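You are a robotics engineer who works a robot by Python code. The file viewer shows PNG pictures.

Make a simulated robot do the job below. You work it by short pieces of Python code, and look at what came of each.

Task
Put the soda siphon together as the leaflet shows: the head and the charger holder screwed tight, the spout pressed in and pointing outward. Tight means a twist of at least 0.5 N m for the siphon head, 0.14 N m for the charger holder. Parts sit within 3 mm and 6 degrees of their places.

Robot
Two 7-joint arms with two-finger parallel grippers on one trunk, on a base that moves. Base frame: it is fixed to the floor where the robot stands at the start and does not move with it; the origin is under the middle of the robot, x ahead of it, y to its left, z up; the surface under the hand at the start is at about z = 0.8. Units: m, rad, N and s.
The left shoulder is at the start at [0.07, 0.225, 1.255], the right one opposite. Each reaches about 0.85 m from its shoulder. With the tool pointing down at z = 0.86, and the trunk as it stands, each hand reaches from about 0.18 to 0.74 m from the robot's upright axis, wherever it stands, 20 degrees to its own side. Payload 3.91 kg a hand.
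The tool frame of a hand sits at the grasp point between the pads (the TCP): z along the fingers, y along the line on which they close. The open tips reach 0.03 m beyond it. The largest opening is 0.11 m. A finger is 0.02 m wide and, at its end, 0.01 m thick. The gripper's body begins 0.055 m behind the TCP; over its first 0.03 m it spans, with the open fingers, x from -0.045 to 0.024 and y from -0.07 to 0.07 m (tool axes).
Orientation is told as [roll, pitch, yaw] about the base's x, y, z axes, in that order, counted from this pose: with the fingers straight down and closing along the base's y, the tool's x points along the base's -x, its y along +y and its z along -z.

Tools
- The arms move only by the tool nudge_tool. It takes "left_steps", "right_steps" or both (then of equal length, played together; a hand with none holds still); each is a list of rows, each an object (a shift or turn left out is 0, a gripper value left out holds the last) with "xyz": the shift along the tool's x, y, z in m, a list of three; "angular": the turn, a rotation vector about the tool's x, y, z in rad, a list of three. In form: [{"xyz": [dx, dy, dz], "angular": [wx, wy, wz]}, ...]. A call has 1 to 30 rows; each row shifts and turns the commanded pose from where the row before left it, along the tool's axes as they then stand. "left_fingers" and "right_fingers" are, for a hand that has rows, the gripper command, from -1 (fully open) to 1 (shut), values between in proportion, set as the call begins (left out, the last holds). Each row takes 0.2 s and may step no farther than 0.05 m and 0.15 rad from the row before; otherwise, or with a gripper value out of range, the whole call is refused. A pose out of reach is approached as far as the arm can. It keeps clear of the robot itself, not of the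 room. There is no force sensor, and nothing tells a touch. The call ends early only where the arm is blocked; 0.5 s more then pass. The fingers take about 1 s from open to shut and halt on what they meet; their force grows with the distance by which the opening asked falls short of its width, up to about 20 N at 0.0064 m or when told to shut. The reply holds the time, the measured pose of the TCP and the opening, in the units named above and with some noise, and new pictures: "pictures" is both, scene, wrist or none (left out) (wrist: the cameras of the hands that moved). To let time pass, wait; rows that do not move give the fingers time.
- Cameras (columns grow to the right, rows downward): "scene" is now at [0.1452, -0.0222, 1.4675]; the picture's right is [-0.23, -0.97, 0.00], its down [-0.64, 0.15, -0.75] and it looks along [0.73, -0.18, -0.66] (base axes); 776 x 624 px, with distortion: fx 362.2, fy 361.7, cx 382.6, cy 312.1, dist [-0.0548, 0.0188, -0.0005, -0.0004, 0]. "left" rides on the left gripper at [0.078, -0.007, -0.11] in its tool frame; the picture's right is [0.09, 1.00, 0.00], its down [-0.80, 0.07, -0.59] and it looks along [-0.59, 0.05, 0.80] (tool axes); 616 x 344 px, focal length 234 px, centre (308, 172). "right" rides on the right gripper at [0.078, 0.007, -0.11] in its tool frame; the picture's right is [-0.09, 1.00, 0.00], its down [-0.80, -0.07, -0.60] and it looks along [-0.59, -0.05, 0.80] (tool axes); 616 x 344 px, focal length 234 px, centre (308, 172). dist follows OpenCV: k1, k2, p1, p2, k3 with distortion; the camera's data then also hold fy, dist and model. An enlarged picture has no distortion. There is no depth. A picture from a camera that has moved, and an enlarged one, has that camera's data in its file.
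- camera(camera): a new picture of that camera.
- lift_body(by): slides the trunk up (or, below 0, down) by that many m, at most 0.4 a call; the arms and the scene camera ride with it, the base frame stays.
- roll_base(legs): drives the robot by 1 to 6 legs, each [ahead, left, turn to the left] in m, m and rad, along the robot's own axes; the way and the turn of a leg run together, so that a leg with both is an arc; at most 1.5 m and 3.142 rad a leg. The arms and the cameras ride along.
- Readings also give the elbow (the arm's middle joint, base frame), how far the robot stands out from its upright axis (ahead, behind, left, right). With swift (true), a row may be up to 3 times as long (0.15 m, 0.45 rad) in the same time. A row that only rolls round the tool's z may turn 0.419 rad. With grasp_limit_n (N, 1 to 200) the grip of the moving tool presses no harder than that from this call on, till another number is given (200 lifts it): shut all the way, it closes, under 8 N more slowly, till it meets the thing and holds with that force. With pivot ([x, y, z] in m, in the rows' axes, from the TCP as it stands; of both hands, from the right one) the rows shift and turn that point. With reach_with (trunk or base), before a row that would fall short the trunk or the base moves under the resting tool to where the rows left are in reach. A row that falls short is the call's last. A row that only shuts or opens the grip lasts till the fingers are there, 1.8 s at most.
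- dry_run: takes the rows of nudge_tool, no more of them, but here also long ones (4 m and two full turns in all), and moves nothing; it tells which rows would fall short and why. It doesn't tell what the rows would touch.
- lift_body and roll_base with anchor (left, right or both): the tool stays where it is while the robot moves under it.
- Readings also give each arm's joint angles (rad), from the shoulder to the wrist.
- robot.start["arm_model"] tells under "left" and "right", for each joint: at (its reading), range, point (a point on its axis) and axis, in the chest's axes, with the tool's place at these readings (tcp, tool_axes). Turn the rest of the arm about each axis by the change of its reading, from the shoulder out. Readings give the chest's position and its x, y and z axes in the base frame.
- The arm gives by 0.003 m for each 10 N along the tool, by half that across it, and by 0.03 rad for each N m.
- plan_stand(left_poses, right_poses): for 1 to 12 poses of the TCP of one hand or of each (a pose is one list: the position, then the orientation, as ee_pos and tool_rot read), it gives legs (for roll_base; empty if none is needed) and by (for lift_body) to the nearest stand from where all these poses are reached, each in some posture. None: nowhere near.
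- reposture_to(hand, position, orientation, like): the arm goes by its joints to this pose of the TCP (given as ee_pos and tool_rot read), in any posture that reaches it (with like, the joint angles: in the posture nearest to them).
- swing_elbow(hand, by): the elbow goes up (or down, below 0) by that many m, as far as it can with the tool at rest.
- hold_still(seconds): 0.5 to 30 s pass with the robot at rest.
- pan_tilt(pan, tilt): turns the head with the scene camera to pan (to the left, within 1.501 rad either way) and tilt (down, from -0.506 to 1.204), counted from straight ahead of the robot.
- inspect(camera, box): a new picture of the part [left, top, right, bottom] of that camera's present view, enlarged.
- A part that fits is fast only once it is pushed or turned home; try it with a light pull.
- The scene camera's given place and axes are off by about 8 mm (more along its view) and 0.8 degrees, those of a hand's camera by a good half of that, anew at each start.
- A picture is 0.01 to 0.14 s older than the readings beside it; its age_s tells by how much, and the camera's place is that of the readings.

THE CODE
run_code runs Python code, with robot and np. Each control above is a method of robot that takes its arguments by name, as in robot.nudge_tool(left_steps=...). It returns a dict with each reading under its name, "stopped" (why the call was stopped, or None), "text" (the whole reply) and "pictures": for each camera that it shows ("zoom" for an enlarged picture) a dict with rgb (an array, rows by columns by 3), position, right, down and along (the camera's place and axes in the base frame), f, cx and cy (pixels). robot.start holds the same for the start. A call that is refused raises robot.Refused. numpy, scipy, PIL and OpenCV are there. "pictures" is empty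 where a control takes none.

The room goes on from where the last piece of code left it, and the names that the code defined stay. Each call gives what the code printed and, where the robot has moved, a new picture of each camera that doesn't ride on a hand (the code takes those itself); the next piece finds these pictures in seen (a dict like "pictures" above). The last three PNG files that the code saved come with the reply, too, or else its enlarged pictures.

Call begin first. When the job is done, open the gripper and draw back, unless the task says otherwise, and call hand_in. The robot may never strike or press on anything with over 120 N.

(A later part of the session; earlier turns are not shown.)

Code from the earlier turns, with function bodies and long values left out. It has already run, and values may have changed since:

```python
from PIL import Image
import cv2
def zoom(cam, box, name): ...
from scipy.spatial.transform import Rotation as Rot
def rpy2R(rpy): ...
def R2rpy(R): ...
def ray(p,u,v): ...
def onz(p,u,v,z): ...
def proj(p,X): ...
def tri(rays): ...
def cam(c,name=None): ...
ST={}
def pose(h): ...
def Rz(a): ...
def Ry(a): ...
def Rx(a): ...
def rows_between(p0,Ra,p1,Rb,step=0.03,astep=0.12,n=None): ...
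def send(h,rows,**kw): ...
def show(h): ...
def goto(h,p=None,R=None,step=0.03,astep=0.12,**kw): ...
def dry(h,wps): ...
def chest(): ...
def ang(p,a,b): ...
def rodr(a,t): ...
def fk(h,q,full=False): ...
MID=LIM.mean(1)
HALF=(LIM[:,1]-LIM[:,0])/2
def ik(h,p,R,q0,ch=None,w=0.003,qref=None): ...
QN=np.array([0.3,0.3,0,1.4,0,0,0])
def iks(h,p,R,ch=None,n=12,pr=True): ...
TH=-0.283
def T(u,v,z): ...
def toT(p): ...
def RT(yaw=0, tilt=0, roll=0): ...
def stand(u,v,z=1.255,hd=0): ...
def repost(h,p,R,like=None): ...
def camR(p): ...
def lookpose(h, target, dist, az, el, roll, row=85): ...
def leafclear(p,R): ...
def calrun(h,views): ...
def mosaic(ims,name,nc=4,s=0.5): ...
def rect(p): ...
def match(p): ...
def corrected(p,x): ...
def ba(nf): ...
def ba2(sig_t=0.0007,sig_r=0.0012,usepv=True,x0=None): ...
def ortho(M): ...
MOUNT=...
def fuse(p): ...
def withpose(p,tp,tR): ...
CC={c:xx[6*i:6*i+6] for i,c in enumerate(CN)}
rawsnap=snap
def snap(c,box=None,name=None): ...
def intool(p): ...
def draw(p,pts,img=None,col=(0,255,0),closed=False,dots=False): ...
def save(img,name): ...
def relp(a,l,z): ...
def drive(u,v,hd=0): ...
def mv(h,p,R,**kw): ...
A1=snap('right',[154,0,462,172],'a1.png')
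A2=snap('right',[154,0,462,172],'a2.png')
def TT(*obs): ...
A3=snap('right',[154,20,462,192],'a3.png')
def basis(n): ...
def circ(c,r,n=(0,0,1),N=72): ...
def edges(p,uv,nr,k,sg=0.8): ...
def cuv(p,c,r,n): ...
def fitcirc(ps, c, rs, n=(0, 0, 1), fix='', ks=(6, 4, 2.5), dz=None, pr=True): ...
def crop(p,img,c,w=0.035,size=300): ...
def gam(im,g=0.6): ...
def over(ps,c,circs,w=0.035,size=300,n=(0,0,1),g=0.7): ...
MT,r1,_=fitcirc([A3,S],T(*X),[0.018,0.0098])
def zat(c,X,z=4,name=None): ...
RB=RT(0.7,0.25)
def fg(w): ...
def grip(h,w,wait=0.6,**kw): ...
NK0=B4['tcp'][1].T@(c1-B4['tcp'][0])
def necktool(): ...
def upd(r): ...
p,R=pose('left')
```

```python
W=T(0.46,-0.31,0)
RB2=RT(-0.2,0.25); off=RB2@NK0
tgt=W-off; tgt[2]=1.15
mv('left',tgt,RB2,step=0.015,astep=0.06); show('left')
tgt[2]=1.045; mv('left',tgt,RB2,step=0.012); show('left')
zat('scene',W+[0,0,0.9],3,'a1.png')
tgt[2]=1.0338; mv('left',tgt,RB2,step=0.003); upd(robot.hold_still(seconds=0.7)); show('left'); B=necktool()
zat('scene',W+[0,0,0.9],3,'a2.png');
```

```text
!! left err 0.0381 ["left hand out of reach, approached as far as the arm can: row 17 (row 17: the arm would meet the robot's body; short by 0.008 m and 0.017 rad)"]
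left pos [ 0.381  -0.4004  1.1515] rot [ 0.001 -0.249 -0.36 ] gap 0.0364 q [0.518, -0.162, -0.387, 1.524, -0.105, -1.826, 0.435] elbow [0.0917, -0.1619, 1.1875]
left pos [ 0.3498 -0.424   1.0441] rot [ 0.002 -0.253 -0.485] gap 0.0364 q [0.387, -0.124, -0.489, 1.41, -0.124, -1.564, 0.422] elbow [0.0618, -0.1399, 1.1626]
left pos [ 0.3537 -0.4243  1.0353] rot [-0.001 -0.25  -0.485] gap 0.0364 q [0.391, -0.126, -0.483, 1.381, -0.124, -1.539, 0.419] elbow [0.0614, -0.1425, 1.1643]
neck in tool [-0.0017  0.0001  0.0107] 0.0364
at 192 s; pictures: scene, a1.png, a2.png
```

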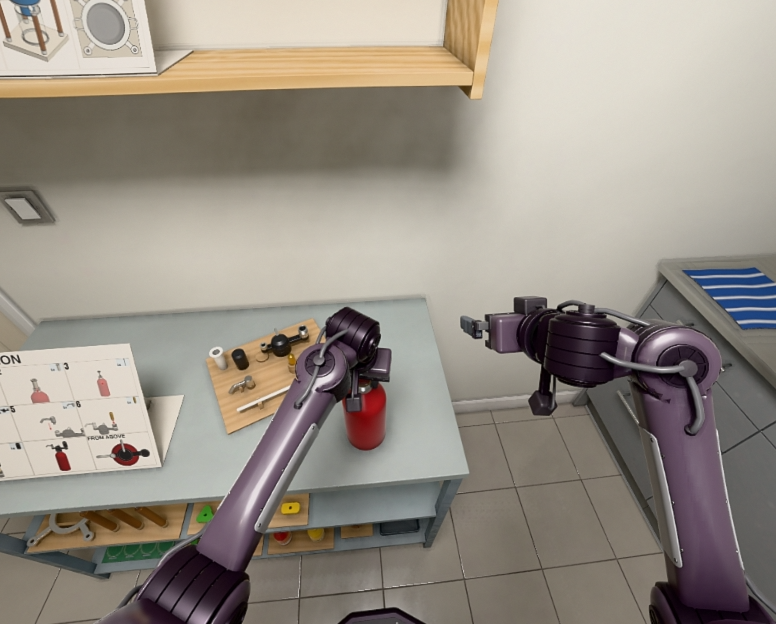

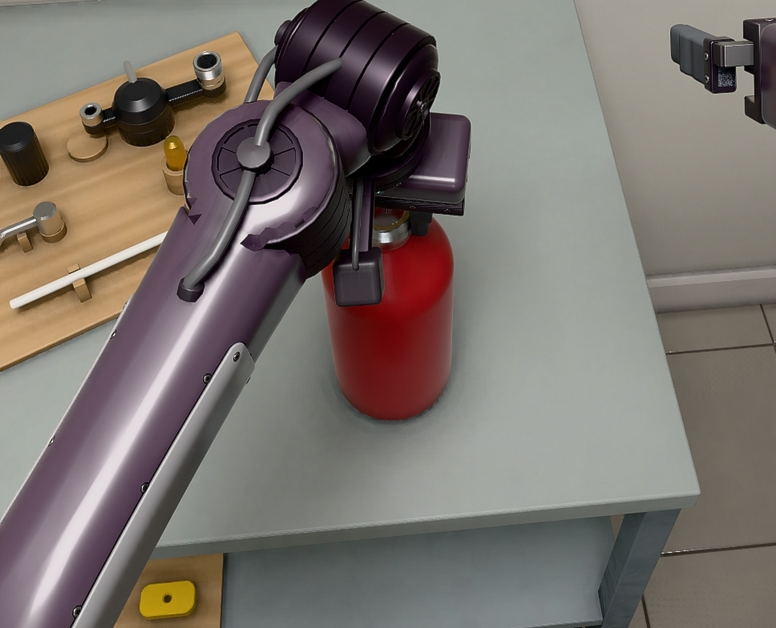

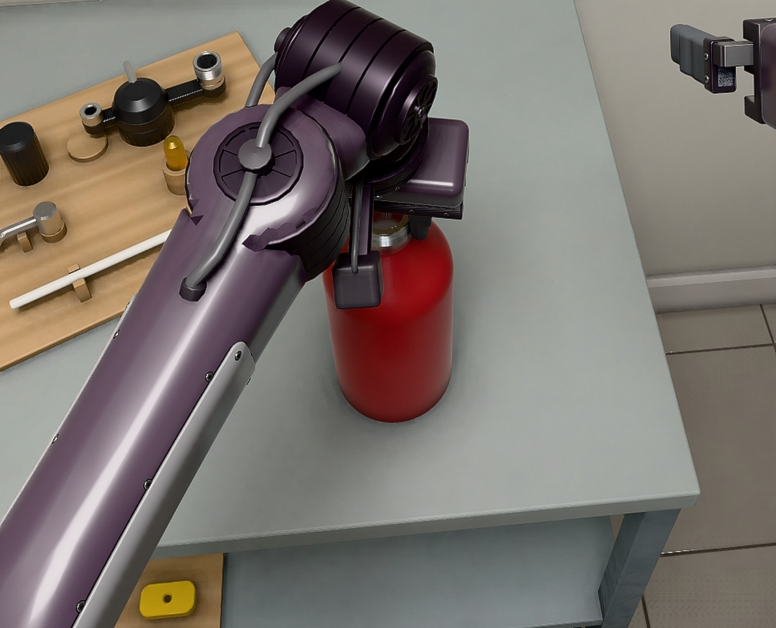

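```python
def shift(h,d,n=1,rv=(0,0,0),**kw):
    # relative move in base axes (d shift, rv turn about the TCP)
    p,R=pose(h); R2=Rot.from_rotvec(rv).as_matrix()@R
    n=max(n,int(np.ceil(np.linalg.norm(d)/0.045)),int(np.ceil(np.linalg.norm(rv)/0.14)))
    r=send(h,rows_between(p,R,p+np.array(d,float),R2,n=n),**kw)
    if 'out of reach' in r['text']: print('!!',[l for l in r['text'].split('\n') if 'reach' in l])
    return r
def wait(s=0.5): return upd(robot.hold_still(seconds=s))
shift('left',[0,0,-0.001]); wait(); show('left')
grip('left',0.042); grip('left',0.075)
B=zat('left',W+[0,0,1.025],2.5,'a1.png')
BN,rb,_=fitcirc([B],W+[0,0,1.0253],[0.0187,0.0135],fix='rz',ks=(10,5,2))
shift('left',[0,0,0.07],n=4); show('left')
B6=zat('left',BN,4,'a2.png'); BN,rb,_=fitcirc([B6],BN,[0.0187,0.0135],fix='rz',ks=(10,5,2))
```

```text
left pos [ 0.3534 -0.4241  1.0353] rot [-0.003 -0.252 -0.485] gap 0.0364 q [0.389, -0.126, -0.483, 1.382, -0.124, -1.538, 0.419] elbow [0.0614, -0.1425, 1.1643]
gap 0.0425
gap 0.0754
  fit c [ 0.4597 -0.3095  1.0253] r [0.0187 0.0135] n [0. 0. 1.] med 0.76 86
left pos [ 0.3539 -0.4237  1.1013] rot [ 0.001 -0.25  -0.485] gap 0.0754 q [1.3, 0.178, -1.405, 1.253, -1.407, -0.475, 2.347] elbow [0.2346, -0.109, 1.3591]
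  fit c [ 0.4618 -0.3096  1.0253] r [0.0187 0.0135] n [0. 0. 1.] med 0.35 116
at 200 s; pictures: scene, a1.png, a2.png
```

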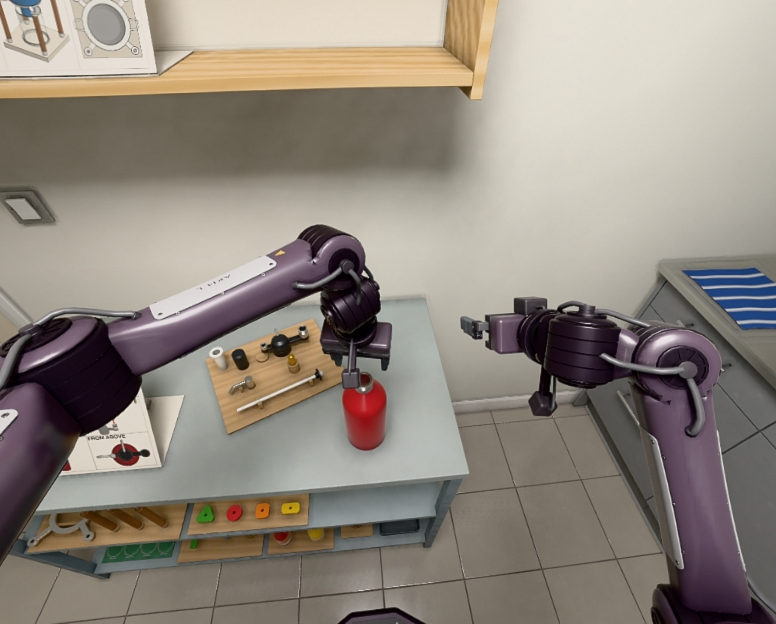

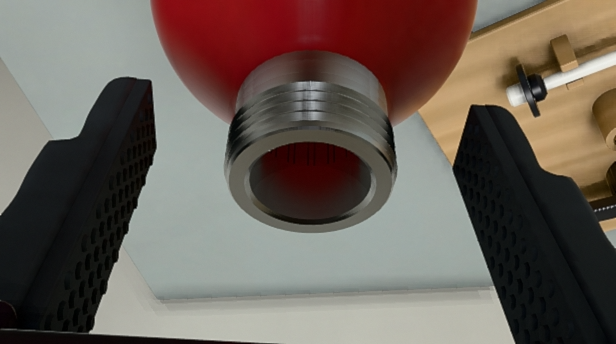

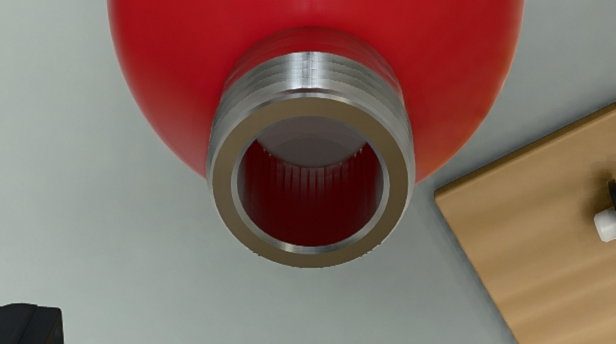

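```python
mv('left',T(0.5,-0.15,1.17),RT(-0.2,0.25)); show('left')
S=snap('scene')
for z in [0.15,0.3]: print([np.round(toT(onz(S,*uv,z))-toT(ST['chest position']),3)[:2] for uv in[(362,608),(397,608),(340,623),(422,623)]])
r=dry('right',[(T(0.33,-0.68,1.05),RT(0,0.3)),(T(0.33,-0.68,1.0),RT(2.0,0.0))])
```

```text
left pos [ 0.4383 -0.2831  1.1693] rot [-0.001 -0.249 -0.485] gap 0.0754 q [1.618, 0.559, -1.663, 1.422, -1.307, -0.105, 2.22] elbow [0.2448, 0.0051, 1.4465]
[array([0.264, 0.037]), array([ 0.254, -0.075]), array([0.232, 0.109]), array([ 0.209, -0.149])]
[array([0.252, 0.033]), array([ 0.243, -0.068]), array([0.224, 0.097]), array([ 0.202, -0.135])]
every row is in reach
at 202 s; pictures: scene
```

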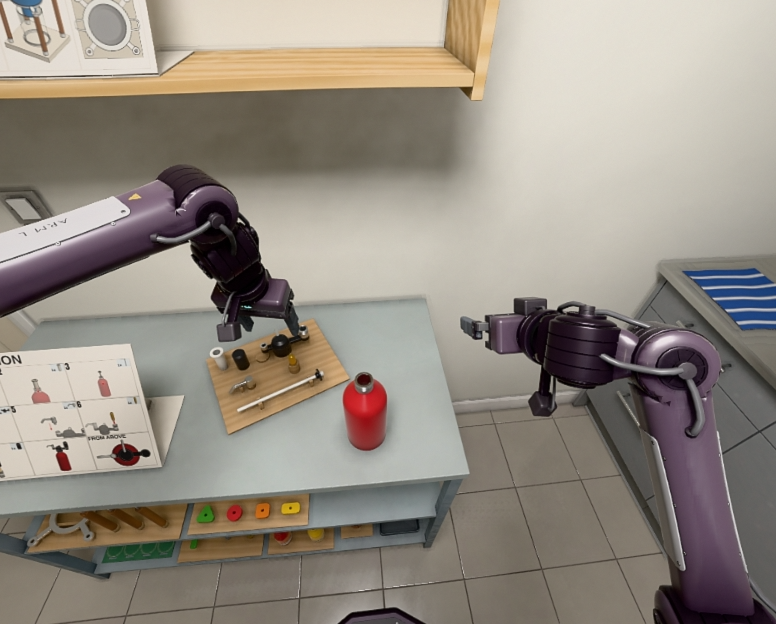

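```python
QU=np.array([1.3,0.5,-1.4,1.4,-1.1,-0.3,1.5])
def best(h,p,R,ch,seeds=(QU,QN)):
    out=[]
    for s in seeds:
        q,e,el=ik(h,p,R,s,ch); m=(HALF-np.abs(q-MID))[:6].min()
        out.append(f"{np.round(q,2)} m{m:.2f}" if e<0.003 else 'none')
    return ' | '.join(out)
for hd,ub,vb in[(-0.45,0.02,-0.12),(-0.3,0.02,-0.2)]:
  for zc in[1.28,1.36,1.44]:
    ch=stand(ub,vb,zc,hd); print('---',hd,ub,vb,zc)
    for nm,p in[('head',T(0.729,-0.0815,0.85)),('spout',T(0.6135,-0.0126,0.85)),('W1.06',W+[0,0,1.06]),('W1.17',W+[0,0,1.17])]:
        print(nm,best('left',p,RT(hd),ch))
    print('hold',best('right',W+[0,0,0.92],RT(0.7,1.3),ch,(QN,)))
```

```text
--- -0.45 0.02 -0.12 1.28
head [ 1.36  0.32 -2.09  0.39 -1.12  0.44  1.8 ] m0.34 | [ 0.69  0.15  0.17  0.85 -0.17 -1.56 -0.06] m0.45
spout [ 1.33  0.95 -1.78  1.39 -1.15 -0.07  2.01] m0.31 | [ 0.2   0.06  0.29  1.54  0.01 -1.76 -0.3 ] m0.25
W1.06 [ 1.96  0.21 -1.95  1.57 -1.28  0.39  2.92] m0.19 | none
W1.17 [ 2.27  0.16 -2.02  1.54 -1.28  0.7   2.89] m0.18 | none
hold [ 0.12  0.41 -0.48  1.66 -0.73 -0.01  0.33] m0.74
--- -0.45 0.02 -0.12 1.36
head none | [ 0.8   0.17  0.12  0.44 -0.1  -1.26 -0.11] m0.41
spout [ 1.05  0.84 -1.59  1.16 -1.06 -0.15  1.86] m0.40 | [ 0.2   0.08  0.32  1.32 -0.21 -1.54 -0.12] m0.47
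W1.06 [ 1.74  0.21 -1.92  1.51 -1.27  0.18  2.87] m0.20 | none
W1.17 [ 2.05  0.2  -1.96  1.58 -1.28  0.47  2.92] m0.19 | none
hold [ 0.13  0.34 -0.52  1.39 -0.69  0.13  0.14] m0.74
--- -0.45 0.02 -0.12 1.44
head none | none
spout [ 0.86  0.65 -1.46  0.82 -0.95 -0.17  1.65] m0.51 | [ 0.25  0.16  0.23  1.   -0.33 -1.27  0.05] m0.57
W1.06 [ 1.49  0.2  -1.86  1.38 -1.26 -0.01  2.76] m0.21 | [ 0.3  -0.1  -0.52  1.55  0.22 -1.88  0.31] m0.13
W1.17 [ 1.82  0.21 -1.93  1.54 -1.27  0.26  2.9 ] m0.19 | none
hold [ 0.23  0.26 -0.62  1.02 -0.66  0.33 -0.01] m0.66
--- -0.3 0.02 -0.2 1.28
head [ 1.37  0.19 -2.48  0.32 -0.91  0.77  2.08] m0.08 | [ 0.78  0.14  0.12  0.71 -0.17 -1.5  -0.02] m0.51
spout [ 1.35  0.88 -1.79  1.27 -1.16 -0.02  1.98] m0.31 | [ 0.28  0.08  0.27  1.45 -0.02 -1.74 -0.27] m0.27
W1.06 [ 1.95  0.26 -1.9   1.69 -1.3   0.34  2.98] m0.16 | none
W1.17 [ 2.28  0.22 -1.97  1.66 -1.29  0.67  2.96] m0.18 | none
hold [-0.07  0.39 -0.47  1.82 -0.54 -0.13  0.28] m0.69
--- -0.3 0.02 -0.2 1.36
head none | none
spout [ 1.08  0.76 -1.6   1.03 -1.07 -0.11  1.82] m0.39 | [ 0.28  0.1   0.29  1.22 -0.22 -1.51 -0.08] m0.49
W1.06 [ 1.74  0.26 -1.9   1.64 -1.27  0.15  2.94] m0.19 | none
W1.17 [ 2.03  0.26 -1.9   1.69 -1.31  0.42  2.98] m0.15 | none
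hold [-0.05  0.33 -0.51  1.56 -0.5   0.04  0.13] m0.73
--- -0.3 0.02 -0.2 1.44
head none | none
spout [ 0.9   0.54 -1.47  0.62 -0.97 -0.11  1.58] m0.50 | [ 0.35  0.18  0.2   0.87 -0.3  -1.24  0.04] m0.58
W1.06 [ 1.49  0.25 -1.86  1.51 -1.26 -0.05  2.83] m0.20 | [ 0.23 -0.07 -0.54  1.66  0.19 -1.9   0.35] m0.11
W1.17 [ 1.83  0.26 -1.91  1.67 -1.28  0.22  2.97] m0.19 | none
hold [ 0.03  0.25 -0.56  1.22 -0.49  0.24  0.  ] m0.65
at 202 s; pictures: none, as the robot has not moved
```

```python
mv('left',relp(0.5,0.2,1.22),RT(-0.3,0.0)); show('left')
drive(-0.02,-0.12,-0.45)
drive(0.02,-0.12,-0.45)
upd(robot.lift_body(by=-0.08)); show('left'); show('right'); print(toT(pose('left')[0]),toT(pose('right')[0]))
upd(robot.pan_tilt(pan=0.2,tilt=0.9));
```

```text
left pos [ 0.3633 -0.2087  1.2207] rot [-0.004 -0.001 -0.58 ] gap 0.0754 q [2.032, 0.661, -2.042, 1.703, -1.344, 0.332, 2.26] elbow [0.2138, 0.0381, 1.5363]
drive None [-0.0198 -0.1227] -0.45
drive None [ 0.0194 -0.1243] -0.45
left pos [ 0.4911 -0.3144  1.1401] rot [-0.004 -0.002 -1.037] gap 0.0754 q [2.032, 0.661, -2.039, 1.703, -1.346, 0.33, 2.26] elbow [0.4699, -0.0284, 1.4561]
right pos [ 0.2048 -0.6444  1.1396] rot [-0.001 -0.897 -0.736] gap 0.1095 q [0.112, 0.387, 0.141, 2.251, -1.283, -1.185, 1.442] elbow [-0.1528, -0.4536, 1.0803]
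[ 0.5594 -0.1648  1.1401] [ 0.3766 -0.5616  1.1396]
at 211 s; pictures: scene
```

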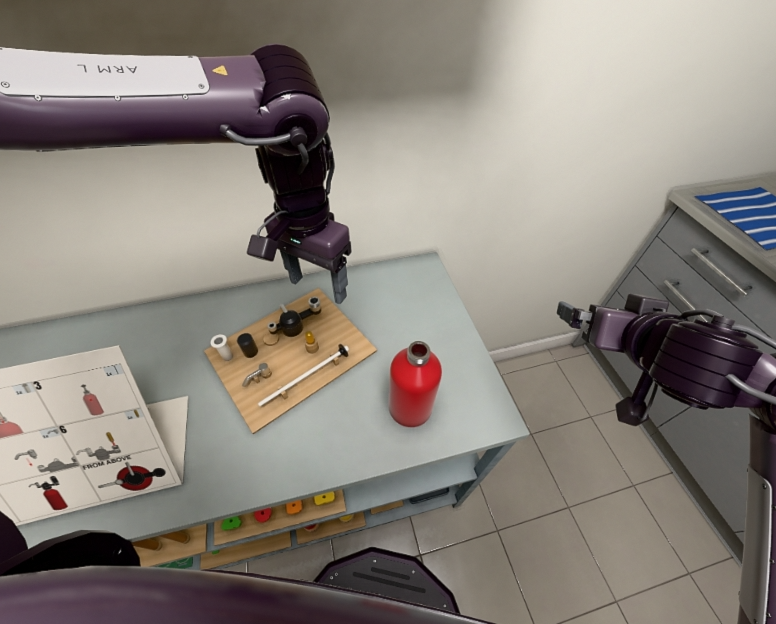

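```python
def obspose(h,tgt,yaw,dist,zc,tilt):
    R=RT(yaw,tilt); t,_=MOUNT[h]; C=np.array(tgt)-dist*(Rz(TH+yaw)@[1,0,0]); C[2]=zc; return C-R@t,R
for yaw in[0.8,1.0,1.2,1.4]:
    p,R=obspose('right',W,yaw,0.29,1.08,1.0); print(yaw,toT(p),ik('right',p,R,ST['right_joint angles'])[:2])
for zc in[1.35,1.3,1.25]:
    c,Rc=chest(); c[2]=zc
    q,e,el=ik('left',MT+[0,0,0.024],RT(-1.2),ST['left_joint angles'],(c,Rc)); print(zc,np.round(q,2),e,toT(el))
```

```text
0.8 [ 0.3566 -0.4264  1.0862] (array([ 0.1334,  0.9481, -0.2332,  2.064 , -1.0416,  0.0885,  0.8007]), np.float64(2.4357991796618117e-05))
1.0 [ 0.3818 -0.4446  1.0862] (array([ 0.5335,  0.9863, -0.5913,  1.8201, -1.0971,  0.3199,  0.6726]), np.float64(5.363252970521501e-05))
1.2 [ 0.4101 -0.4574  1.0862] (array([ 0.9792,  0.9249, -1.0498,  1.5418, -1.1421,  0.5611,  0.5045]), np.float64(8.927384940351777e-05))
1.4 [ 0.4404 -0.4644  1.0862] (array([ 1.3819,  0.74  , -1.5737,  1.2341, -1.1236,  0.8829,  0.3301]), np.float64(0.00013063623198585178))
1.35 [ 1.37  0.92 -1.96  1.03 -1.03  0.17  1.  ] 3.450008840962562e-05 [0.4516 0.1723 1.3034]
1.3 [ 1.52  0.99 -2.01  1.14 -1.12  0.17  1.02] 4.011903389660882e-05 [0.4473 0.1884 1.2822]
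1.25 [ 1.69  1.02 -2.08  1.23 -1.2   0.19  1.05] 6.032339491895903e-05 [0.4421 0.1987 1.2601]
at 211 s; pictures: none, as the robot has not moved
```

```python
def armpts(h):
    c,Rc=chest(); p,R,pts,_=fk(h,ST[h+'_joint angles'],True); P=(Rc@np.vstack([pts[1:],p]).T).T+c
    return np.concatenate([np.linspace(P[i],P[i+1],10) for i in range(len(P)-1)])
LEAF=np.array([T(0.40+0.161*s,v,0.8+0.263*s) for s in np.linspace(0,1,15) for v in np.linspace(0.163,0.6,12)])
def leafd(h='left'): return round(float(np.linalg.norm(armpts(h)[:,None]-LEAF[None],axis=2).min()),3)
POBS,ROBS=obspose('right',W,1.1,0.29,1.08,1.0)
mv('right',POBS+T(-0.02,-0.05,0.02),ROBS); mv('right',POBS,ROBS); show('right')
RM=RT(-1.2)
mv('left',MT+[0,0,0.24],RM); show('left'); print(leafd())
mv('left',MT+[0,0,0.14],RM); show('left'); print(leafd())
mv('left',MT+[0,0,0.07],RM,left_fingers=fg(0.05)); show('left'); print(leafd())
M1=zat('left',MT,4); M2=zat('scene',MT,6)
c,r_,_=fitcirc([M1,M2,A3],MT,[0.0177,0.0097])
O1=zat('right',BN,6,'a1.png')
mosaic(over([M1,M2,A3],c,[(r,0) for r in r_]),'m.png',3,1)
```

```text
!! right err 0.0041 []
right pos [ 0.2577 -0.5442  1.0851] rot [ 0.016 -1.004  0.806] gap 0.1095 q [0.674, 0.906, -0.67, 1.669, -1.223, 0.379, 0.555] elbow [-0.1691, -0.5971, 1.2113]
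left pos [ 0.6772 -0.1179  1.1155] rot [ 0.     0.004 -1.485] gap 0.0754 q [2.169, 0.991, -2.428, 1.361, -1.304, 0.374, 1.103] elbow [0.4628, 0.077, 1.4399]
0.156
left pos [ 0.6761 -0.1199  1.0117] rot [-0.005 -0.007 -1.484] gap 0.0754 q [1.81, 1.028, -2.215, 1.288, -1.173, 0.241, 1.091] elbow [0.4781, 0.0704, 1.3782]
0.147
left pos [ 0.6756 -0.1186  0.945 ] rot [ 0.006 -0.002 -1.483] gap 0.0506 q [1.587, 0.981, -2.14, 1.187, -1.044, 0.202, 1.082] elbow [0.482, 0.0554, 1.3434]
0.146
  fit c [0.682  0.0743 0.8749] r [0.0176 0.0096] n [0. 0. 1.] med 0.63 391
at 220 s; pictures: scene, a1.png, m.png
```

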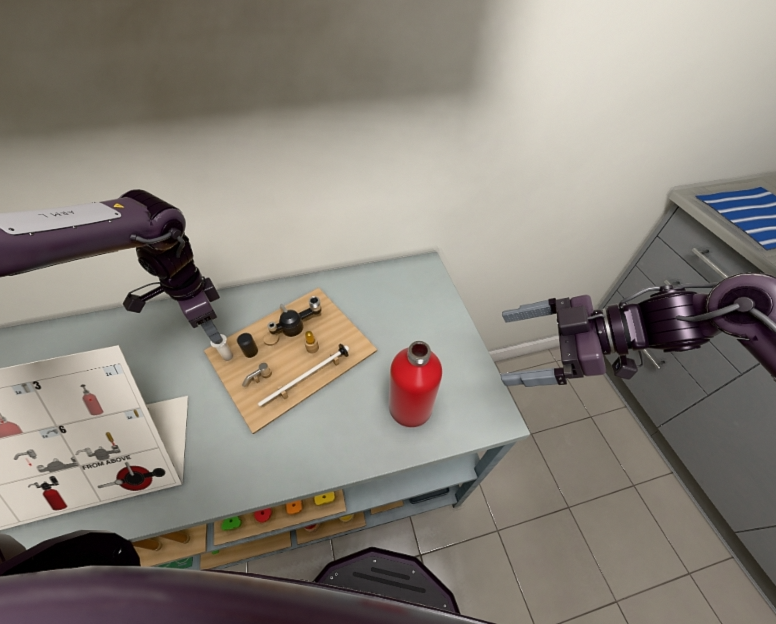

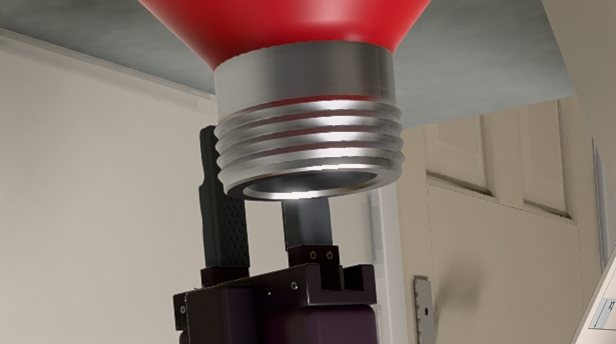

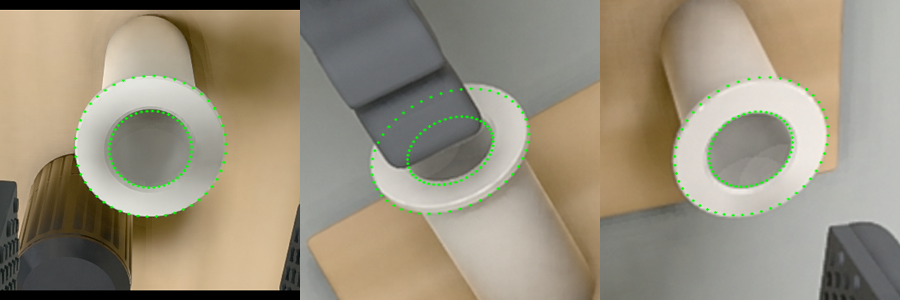

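```python
def upright(p,c,w=0.04,size=400,up=(0,0,1),hh=None):
    # virtual camera at the same place, looking at c, with 'up' upward
    d=np.array(c)-p['position']; dist=np.linalg.norm(d); d/=dist; r=np.cross(d,up); r/=np.linalg.norm(r); dn=np.cross(d,r)
    hh=hh or size
    q=dict(position=p['position'],right=r,down=dn,along=d,f=size/2/w*dist,cx=size/2-.5,cy=hh/2-.5)
    gx,gy=np.meshgrid(np.arange(size),np.arange(hh)); X=p['position']+d+((gx-q['cx'])/q['f'])[...,None]*r+((gy-q['cy'])/q['f'])[...,None]*dn
    uv=proj(p,X.reshape(-1,3)).reshape(hh,size,2).astype(np.float32)
    q['rgb']=cv2.remap(p['rgb'],uv[...,0],uv[...,1],cv2.INTER_CUBIC); return q
def dots(q,circs,im=None,col=(0,255,0),N=48):
    im=q['rgb'].copy() if im is None else im
    for cc in circs:
        for a in proj(q,circ(cc[0],cc[1],cc[2] if len(cc)>2 else (0,0,1),N)): cv2.circle(im,tuple(int(x) for x in np.round(np.clip(a,-1e4,1e4)*16)),13,col,-1,cv2.LINE_AA,4)
    return im
def views(c,circs=(),cams=('left','scene','right'),w=0.04,size=420,z=None,g=0.75,name='m.png',hh=None):
    ps=[]; ims=[]
    for cn in cams:
        s=snap(cn); dist=(np.array(c)-s['position'])@s['along']; zz=float(np.clip(s['rgb'].shape[0]/(2.1*w*max(1,(hh or size)/size)*s['f']/dist),1,6)) if z is None else z
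        p=zat(cn,c,zz); ps.append(p); q=upright(p,c,w,size,hh=hh); q['rgb']=gam(q['rgb'],g); ims.append(dots(q,circs))
    if name: mosaic(ims,name,len(ims),1)
    return ps
def fine(h,p,R=None,tol=0.0008,it=2):
    for i in range(it):
        tp,tR=snap(h)['tcp']; d=np.array(p)-tp; rv=np.zeros(3) if R is None else Rot.from_matrix(R@tR.T).as_rotvec()
        if np.linalg.norm(d)<tol and np.linalg.norm(rv)<0.004: break
        shift(h,d,n=int(np.ceil(np.linalg.norm(d)/0.006)),rv=rv)
    tp,tR=snap(h)['tcp']; print(h,'off',np.round(toT(tp-p)*1000,1),'' if R is None else np.round(toT(Rot.from_matrix(tR@R.T).as_rotvec()),3))
c,r_,_=fitcirc([M1],c,[0.0177,0.0097],fix='zr'); MT=c
fine('left',MT+[0,0,0.04],RM); fine('left',MT+[0,0,0.023],RM)
ps=views(MT,[(MT,0.0177)],cams=('left','scene'))
c,_,_=fitcirc(ps[:1],MT,[0.0177,0.0097],fix='zr'); print('in tool',ps[0]['tcp'][1].T@(c-ps[0]['tcp'][0]))
```

```text
fit c [0.6818 0.0745 0.8749] r [0.0177 0.0097] n [0. 0. 1.] med 0.25 142
left off [-0.5 -0.2 -0.5] [ 0.002 -0.002  0.001]
left off [0.7 0.  0.2] [ 0.002 -0.002  0.001]
  fit c [0.683  0.0743 0.8749] r [0.0177 0.0097] n [0. 0. 1.] med 0.49 128
in tool [-0.0004  0.0003  0.0232]
at 224 s; pictures: scene, m.png
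```

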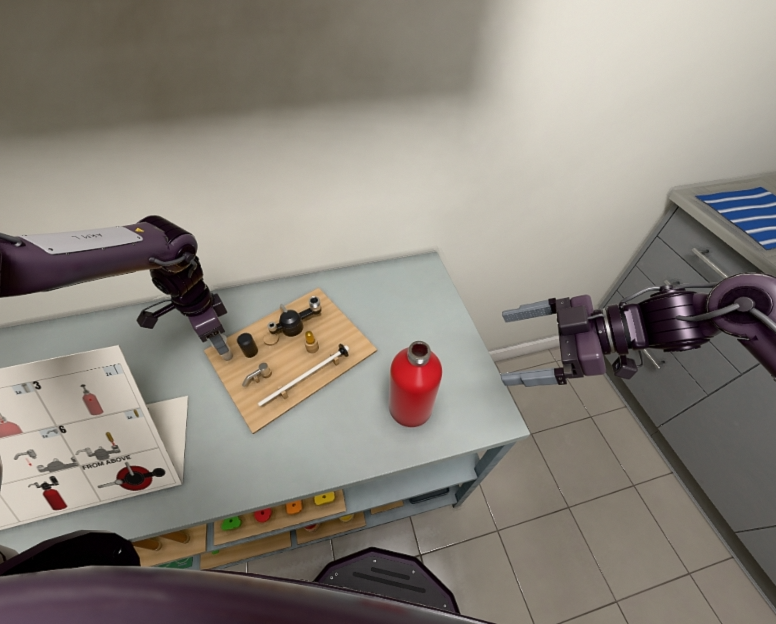

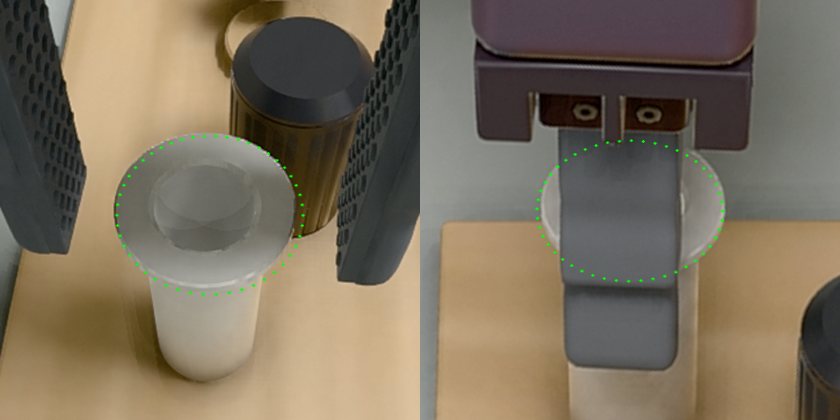

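```python
grip('left',0,wait=1.2,grasp_limit_n=8)
shift('left',[0,0,0.02],n=4)
tp,tR=pose('left'); c=tp+tR@[0,0,0.0232]
ps=views(c-[0,0,0.025],[(c,0.0177),(c-[0,0,0.0675],0.0122)],cams=('left','scene'),w=0.05); print(ST['left_finger_gap'])
```

```text
gap 0.0338
0.0338
at 228 s; pictures: scene, m.png
```

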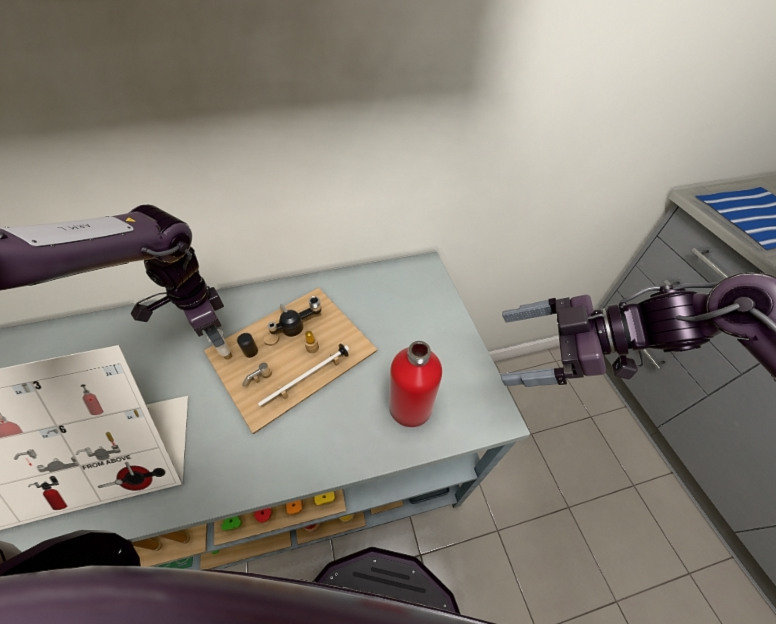

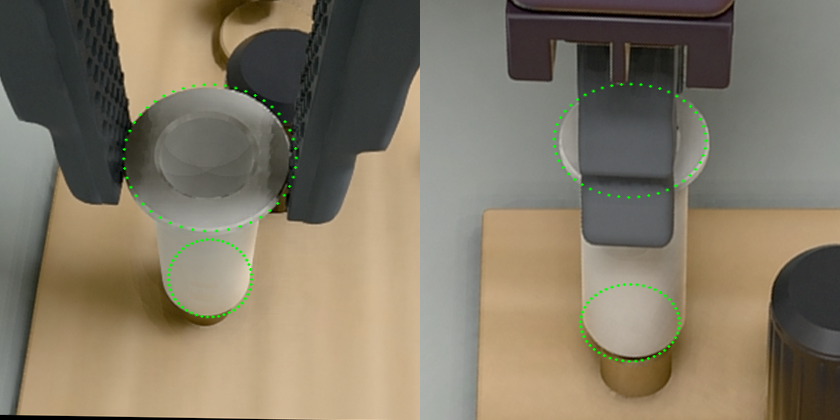

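```python
shift('left',[0,0,0.06],n=8); shift('left',[0,0,0.18],n=7); show('left')
mv('left',BN+[0,0,0.0232+0.0675+0.04],RM,step=0.025); show('left')
fine('left',BN+[0,0,0.0232+0.0675+0.012],RM)
tp,tR=pose('left'); c=tp+tR@[0,0,0.0232]
ps=views(BN+[0,0,0.015],[(BN,0.0135),(c+tR@[0,0,0.0675],0.0122)],w=0.035); print(ST['left_finger_gap'])
```

```text
left pos [ 0.6766 -0.1178  1.1592] rot [ 0.    -0.001 -1.484] gap 0.0338 q [2.175, 1.018, -2.276, 1.321, -1.473, 0.337, 1.031] elbow [0.4641, 0.0849, 1.4415]
left pos [ 0.355  -0.4254  1.1572] rot [ 0.002 -0.002 -1.481] gap 0.0338 q [2.077, 0.218, -1.995, 1.641, -1.23, 0.466, 2.218] elbow [0.4123, -0.1422, 1.4886]
left off [ 0.5  0.9 -1.4] [-0.001 -0.002  0.002]
0.0338
at 239 s; pictures: scene, m.png
```

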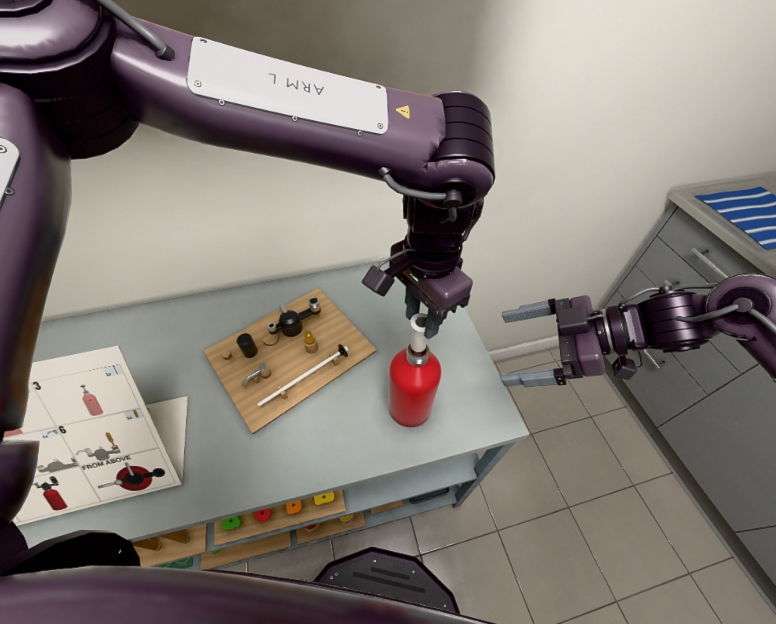

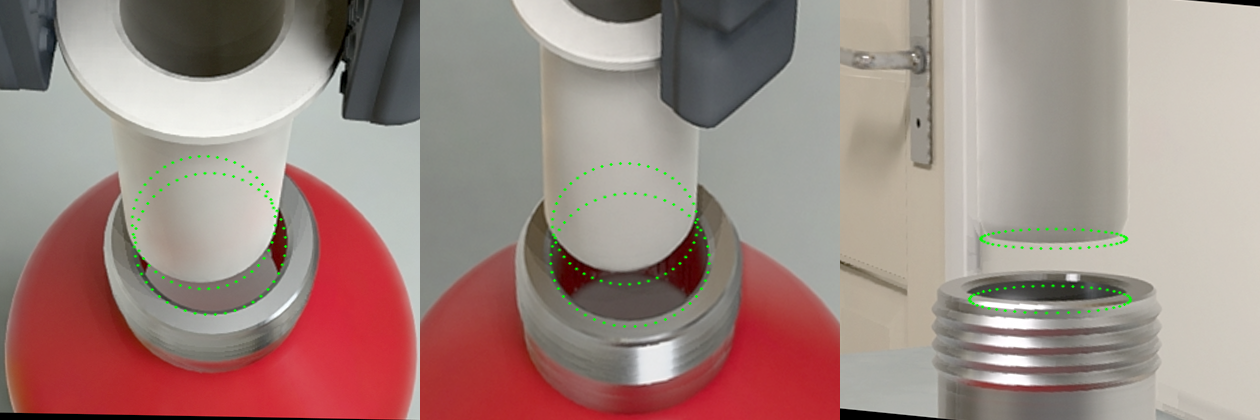

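```python
shift('left',T(-0.00135,-0.0008,-0.007),n=3); wait()
ps=views(BN+[0,0,0.01],[],w=0.03); save(np.array(Image.open('m.png')),'a1.png')
```

```text
at 240 s; pictures: scene, m.png, a1.png
```

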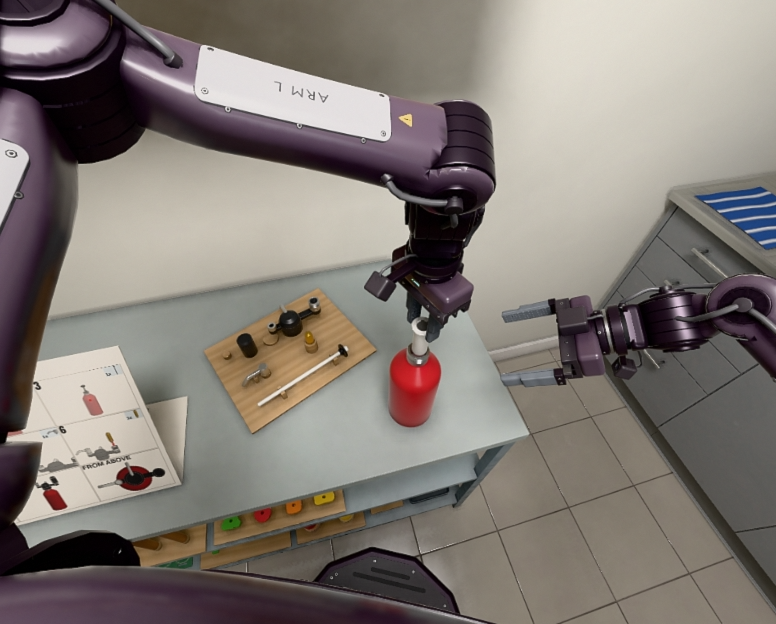

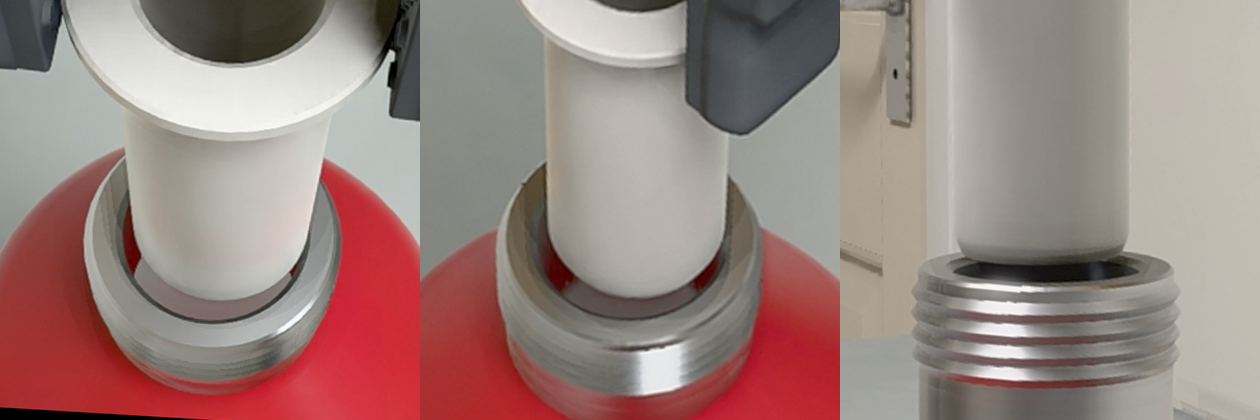

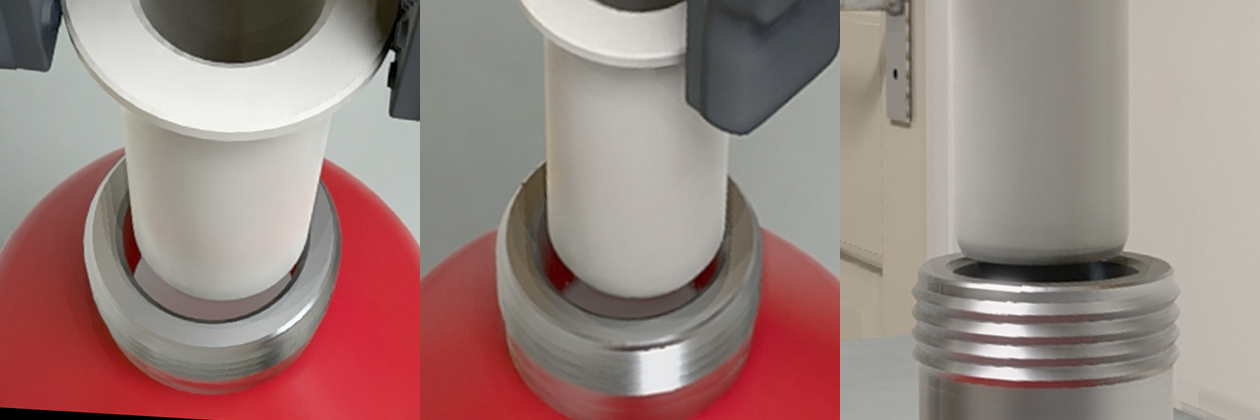

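```python
shift('left',T(0.0006,0.0004,-0.012),n=5); wait()
views(BN+[0,0,0.01],[],w=0.03,name='a1.png')
tp,tR=snap('left')['tcp']; dz=BN[2]+0.0315-tp[2]; print(dz)
if dz>-0.06:
    shift('left',[0,0,dz],n=12); wait(); show('left')
views(BN+[0,0,0.005],[],w=0.035,name='a2.png');
```

```text
-0.05177210443967506
left pos [ 0.3556 -0.426   1.0577] rot [ 0.    -0.002 -1.481] gap 0.0338 q [1.892, 0.183, -2.087, 1.604, -1.101, 0.295, 2.232] elbow [0.4251, -0.1637, 1.4373]
at 245 s; pictures: scene, a1.png, a2.png
```

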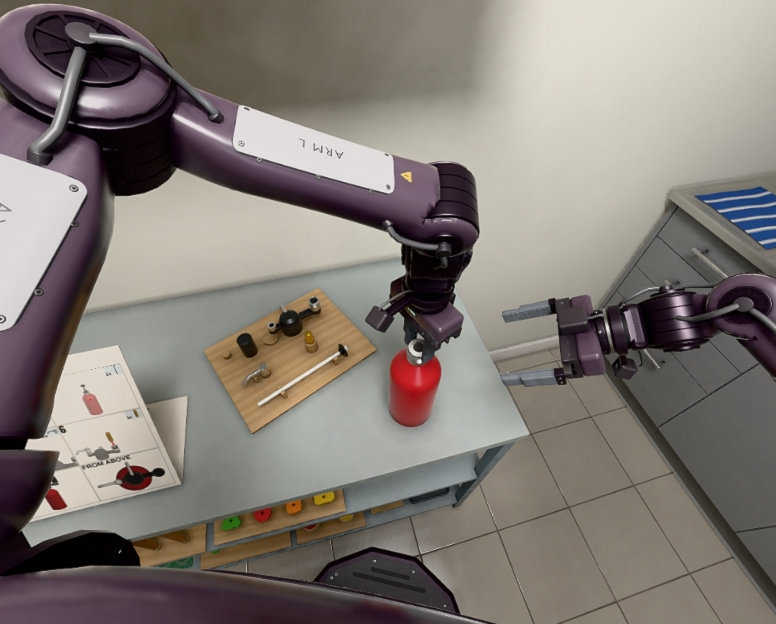

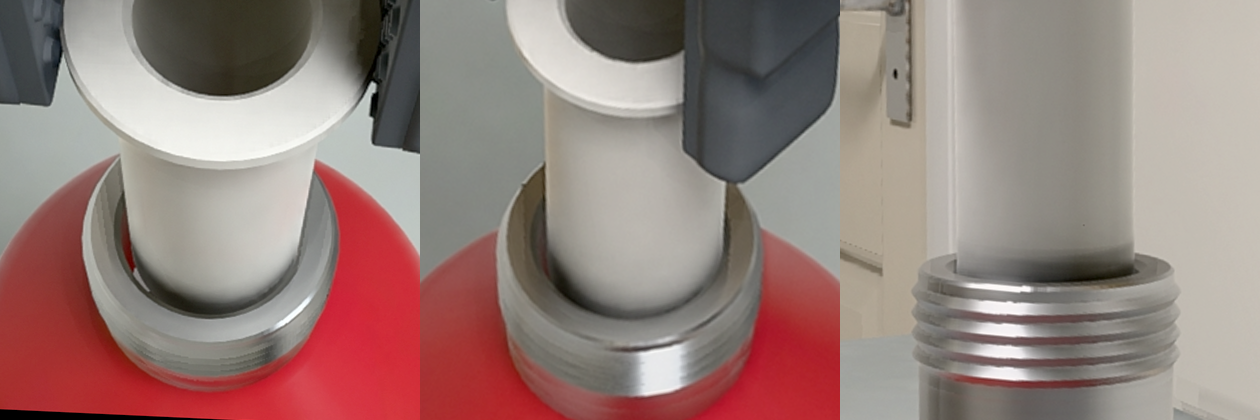

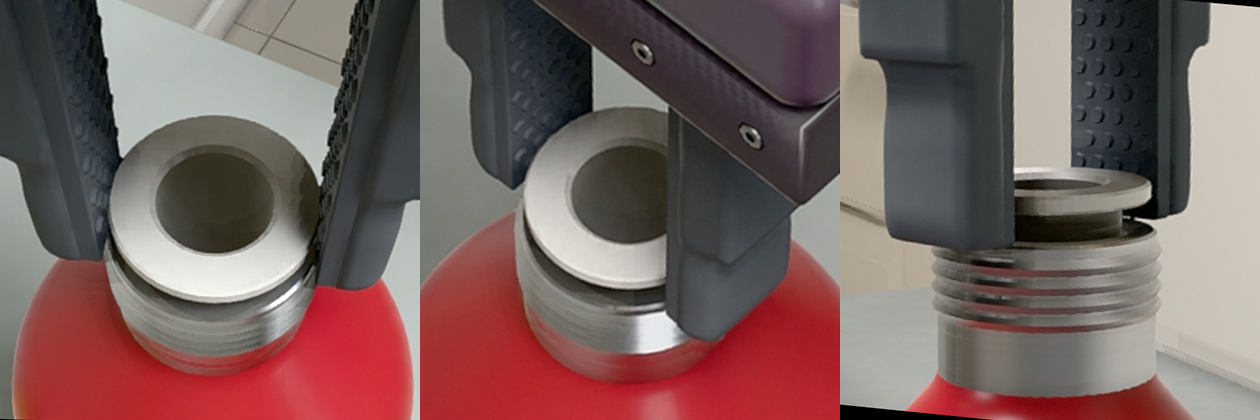

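```python
grip('left',0.046,wait=1.0)
shift('left',[0,0,0.05],n=4)
ps=views(BN,[],w=0.035)
c,r_,_=fitcirc(ps,BN+[0,0,0.003],[0.0173,0.0097])
```

```text
gap 0.0458
  fit c [ 0.4628 -0.3101  1.0282] r [0.0178 0.0098] n [0. 0. 1.] med 0.67 274
at 248 s; pictures: scene, m.png
```

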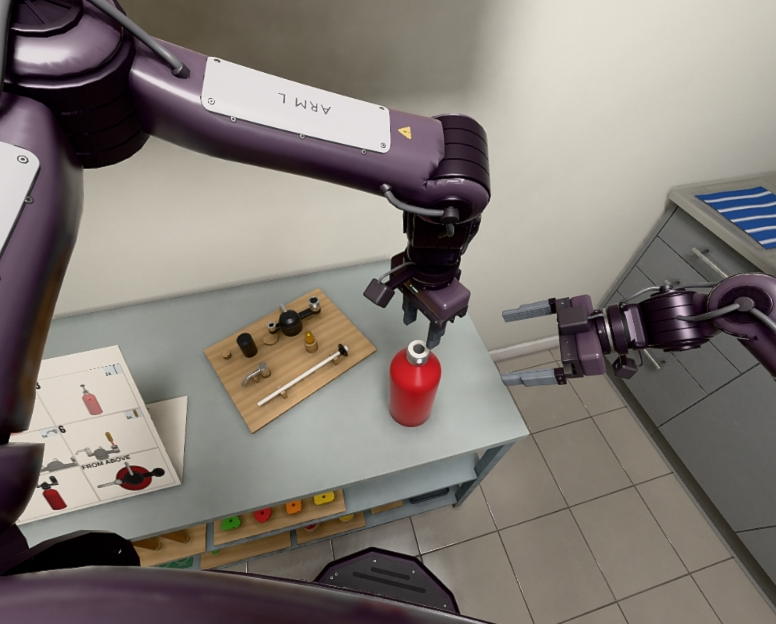

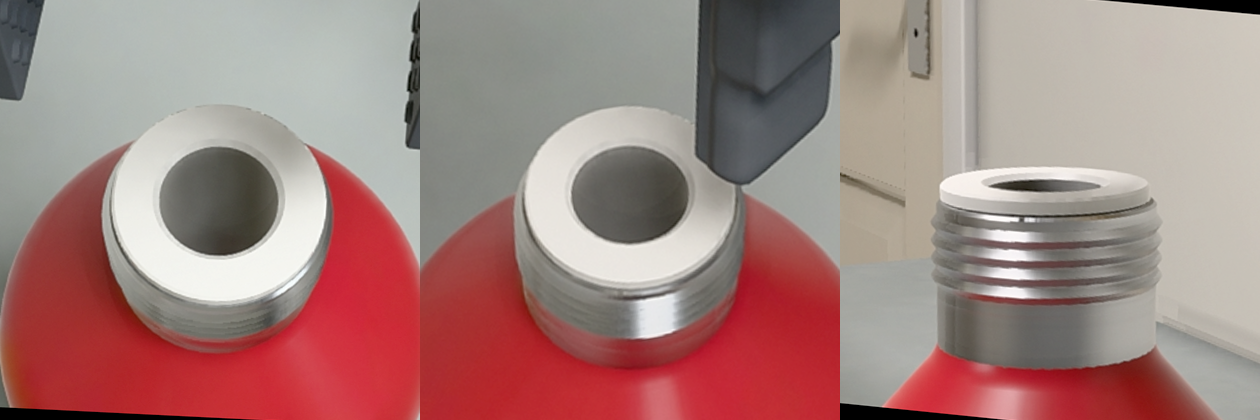

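```python
MTOP=c.copy()
X1,e=TT((A2,157,139),(A1,30,170)); print(X1,e)
mv('left',T(0.56,-0.13,1.12),RM)
mv('left',T(0.60,-0.18,0.91),RM,left_fingers=fg(0.07)); show('left'); print(leafd())
C1=snap('left',[154,0,462,172],'a1.png'); C2=snap('scene',[250,320,380,425],'a2.png'); C3=zat('scene',T(*X1),6,'a3.png')
```

```text
[ 0.6138 -0.1854  0.8331] [0.4 0.4]
left pos [ 0.5236 -0.3424  0.9123] rot [-0.005  0.001 -1.485] gap 0.0699 q [1.541, 0.435, -2.194, 1.241, -0.951, 0.169, 1.686] elbow [0.4703, -0.1047, 1.3376]
0.304
at 252 s; pictures: scene, a1.png, a2.png, a3.png
```

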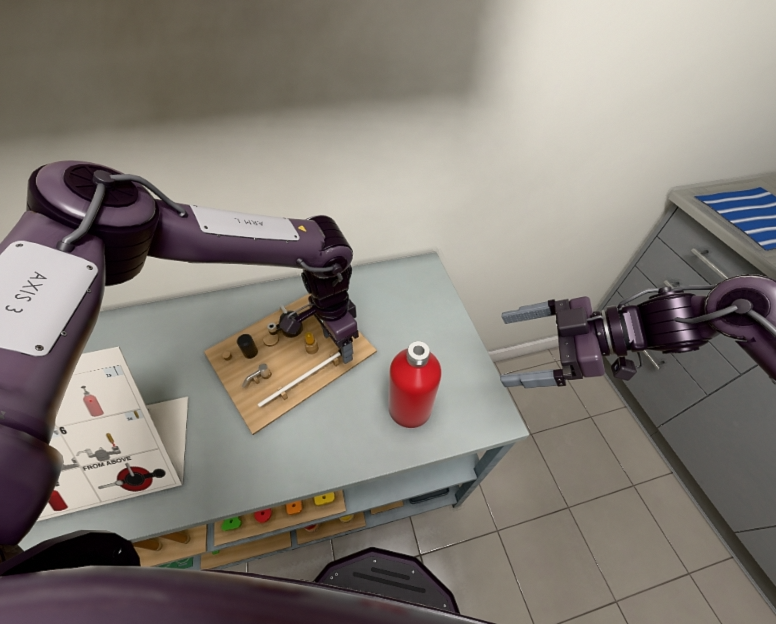

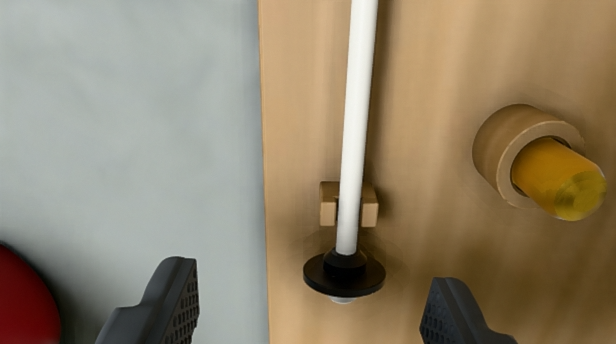

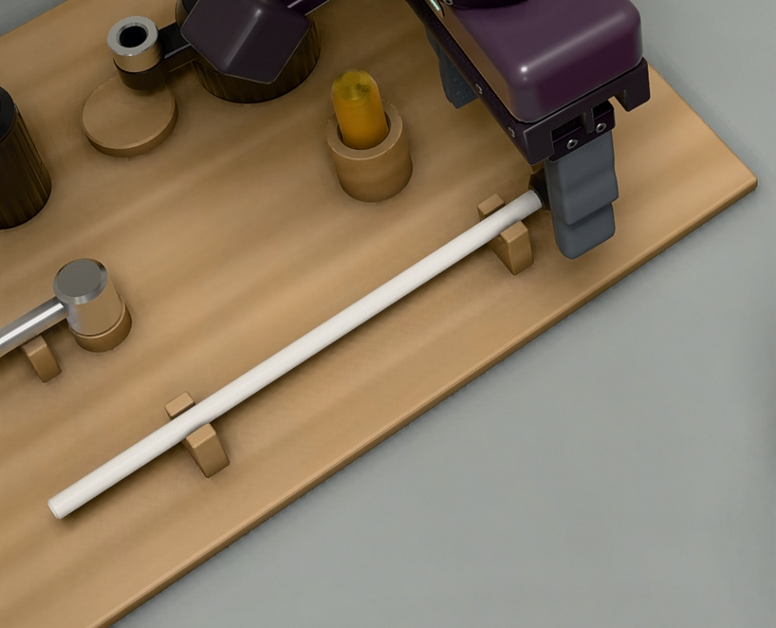

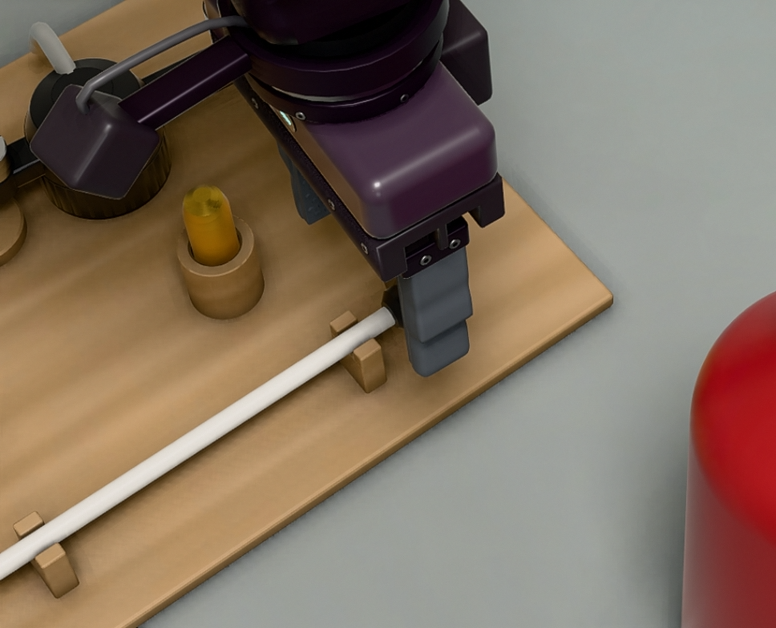

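```python
mv('left',T(0.642,-0.255,0.89),RM); 
C4=zat('left',T(*X1),4); C5=zat('scene',T(*X1),6)
S0=corrected(rawsnap('scene'),CC['scene'])
Xt=onz(C2,55,509,0.8331); Xh=T(*X1); a=Xh-Xt; print('tip',toT(Xt),np.linalg.norm(a)); a/=np.linalg.norm(a); print(toT(a),np.arctan2(*toT(a)[1::-1]))
ims=[]
for p in[C4,A2,C5]:
    q=upright(p,Xh+0.008*a,0.035,420,up=a); q['rgb']=gam(q['rgb'],0.6)
    ims.append(dots(q,[(Xh,0.0045,a),(Xh+0.01*a,0.0177,a),(Xh+0.02*a,0.006,a)]))
mosaic(ims,'m.png',3,1)
```

```text
tip [0.5286 0.0021 0.8331] 0.20596359475030854
[ 0.4135 -0.9105  0.0001] -1.1444480754304673
at 254 s; pictures: scene, m.png
```

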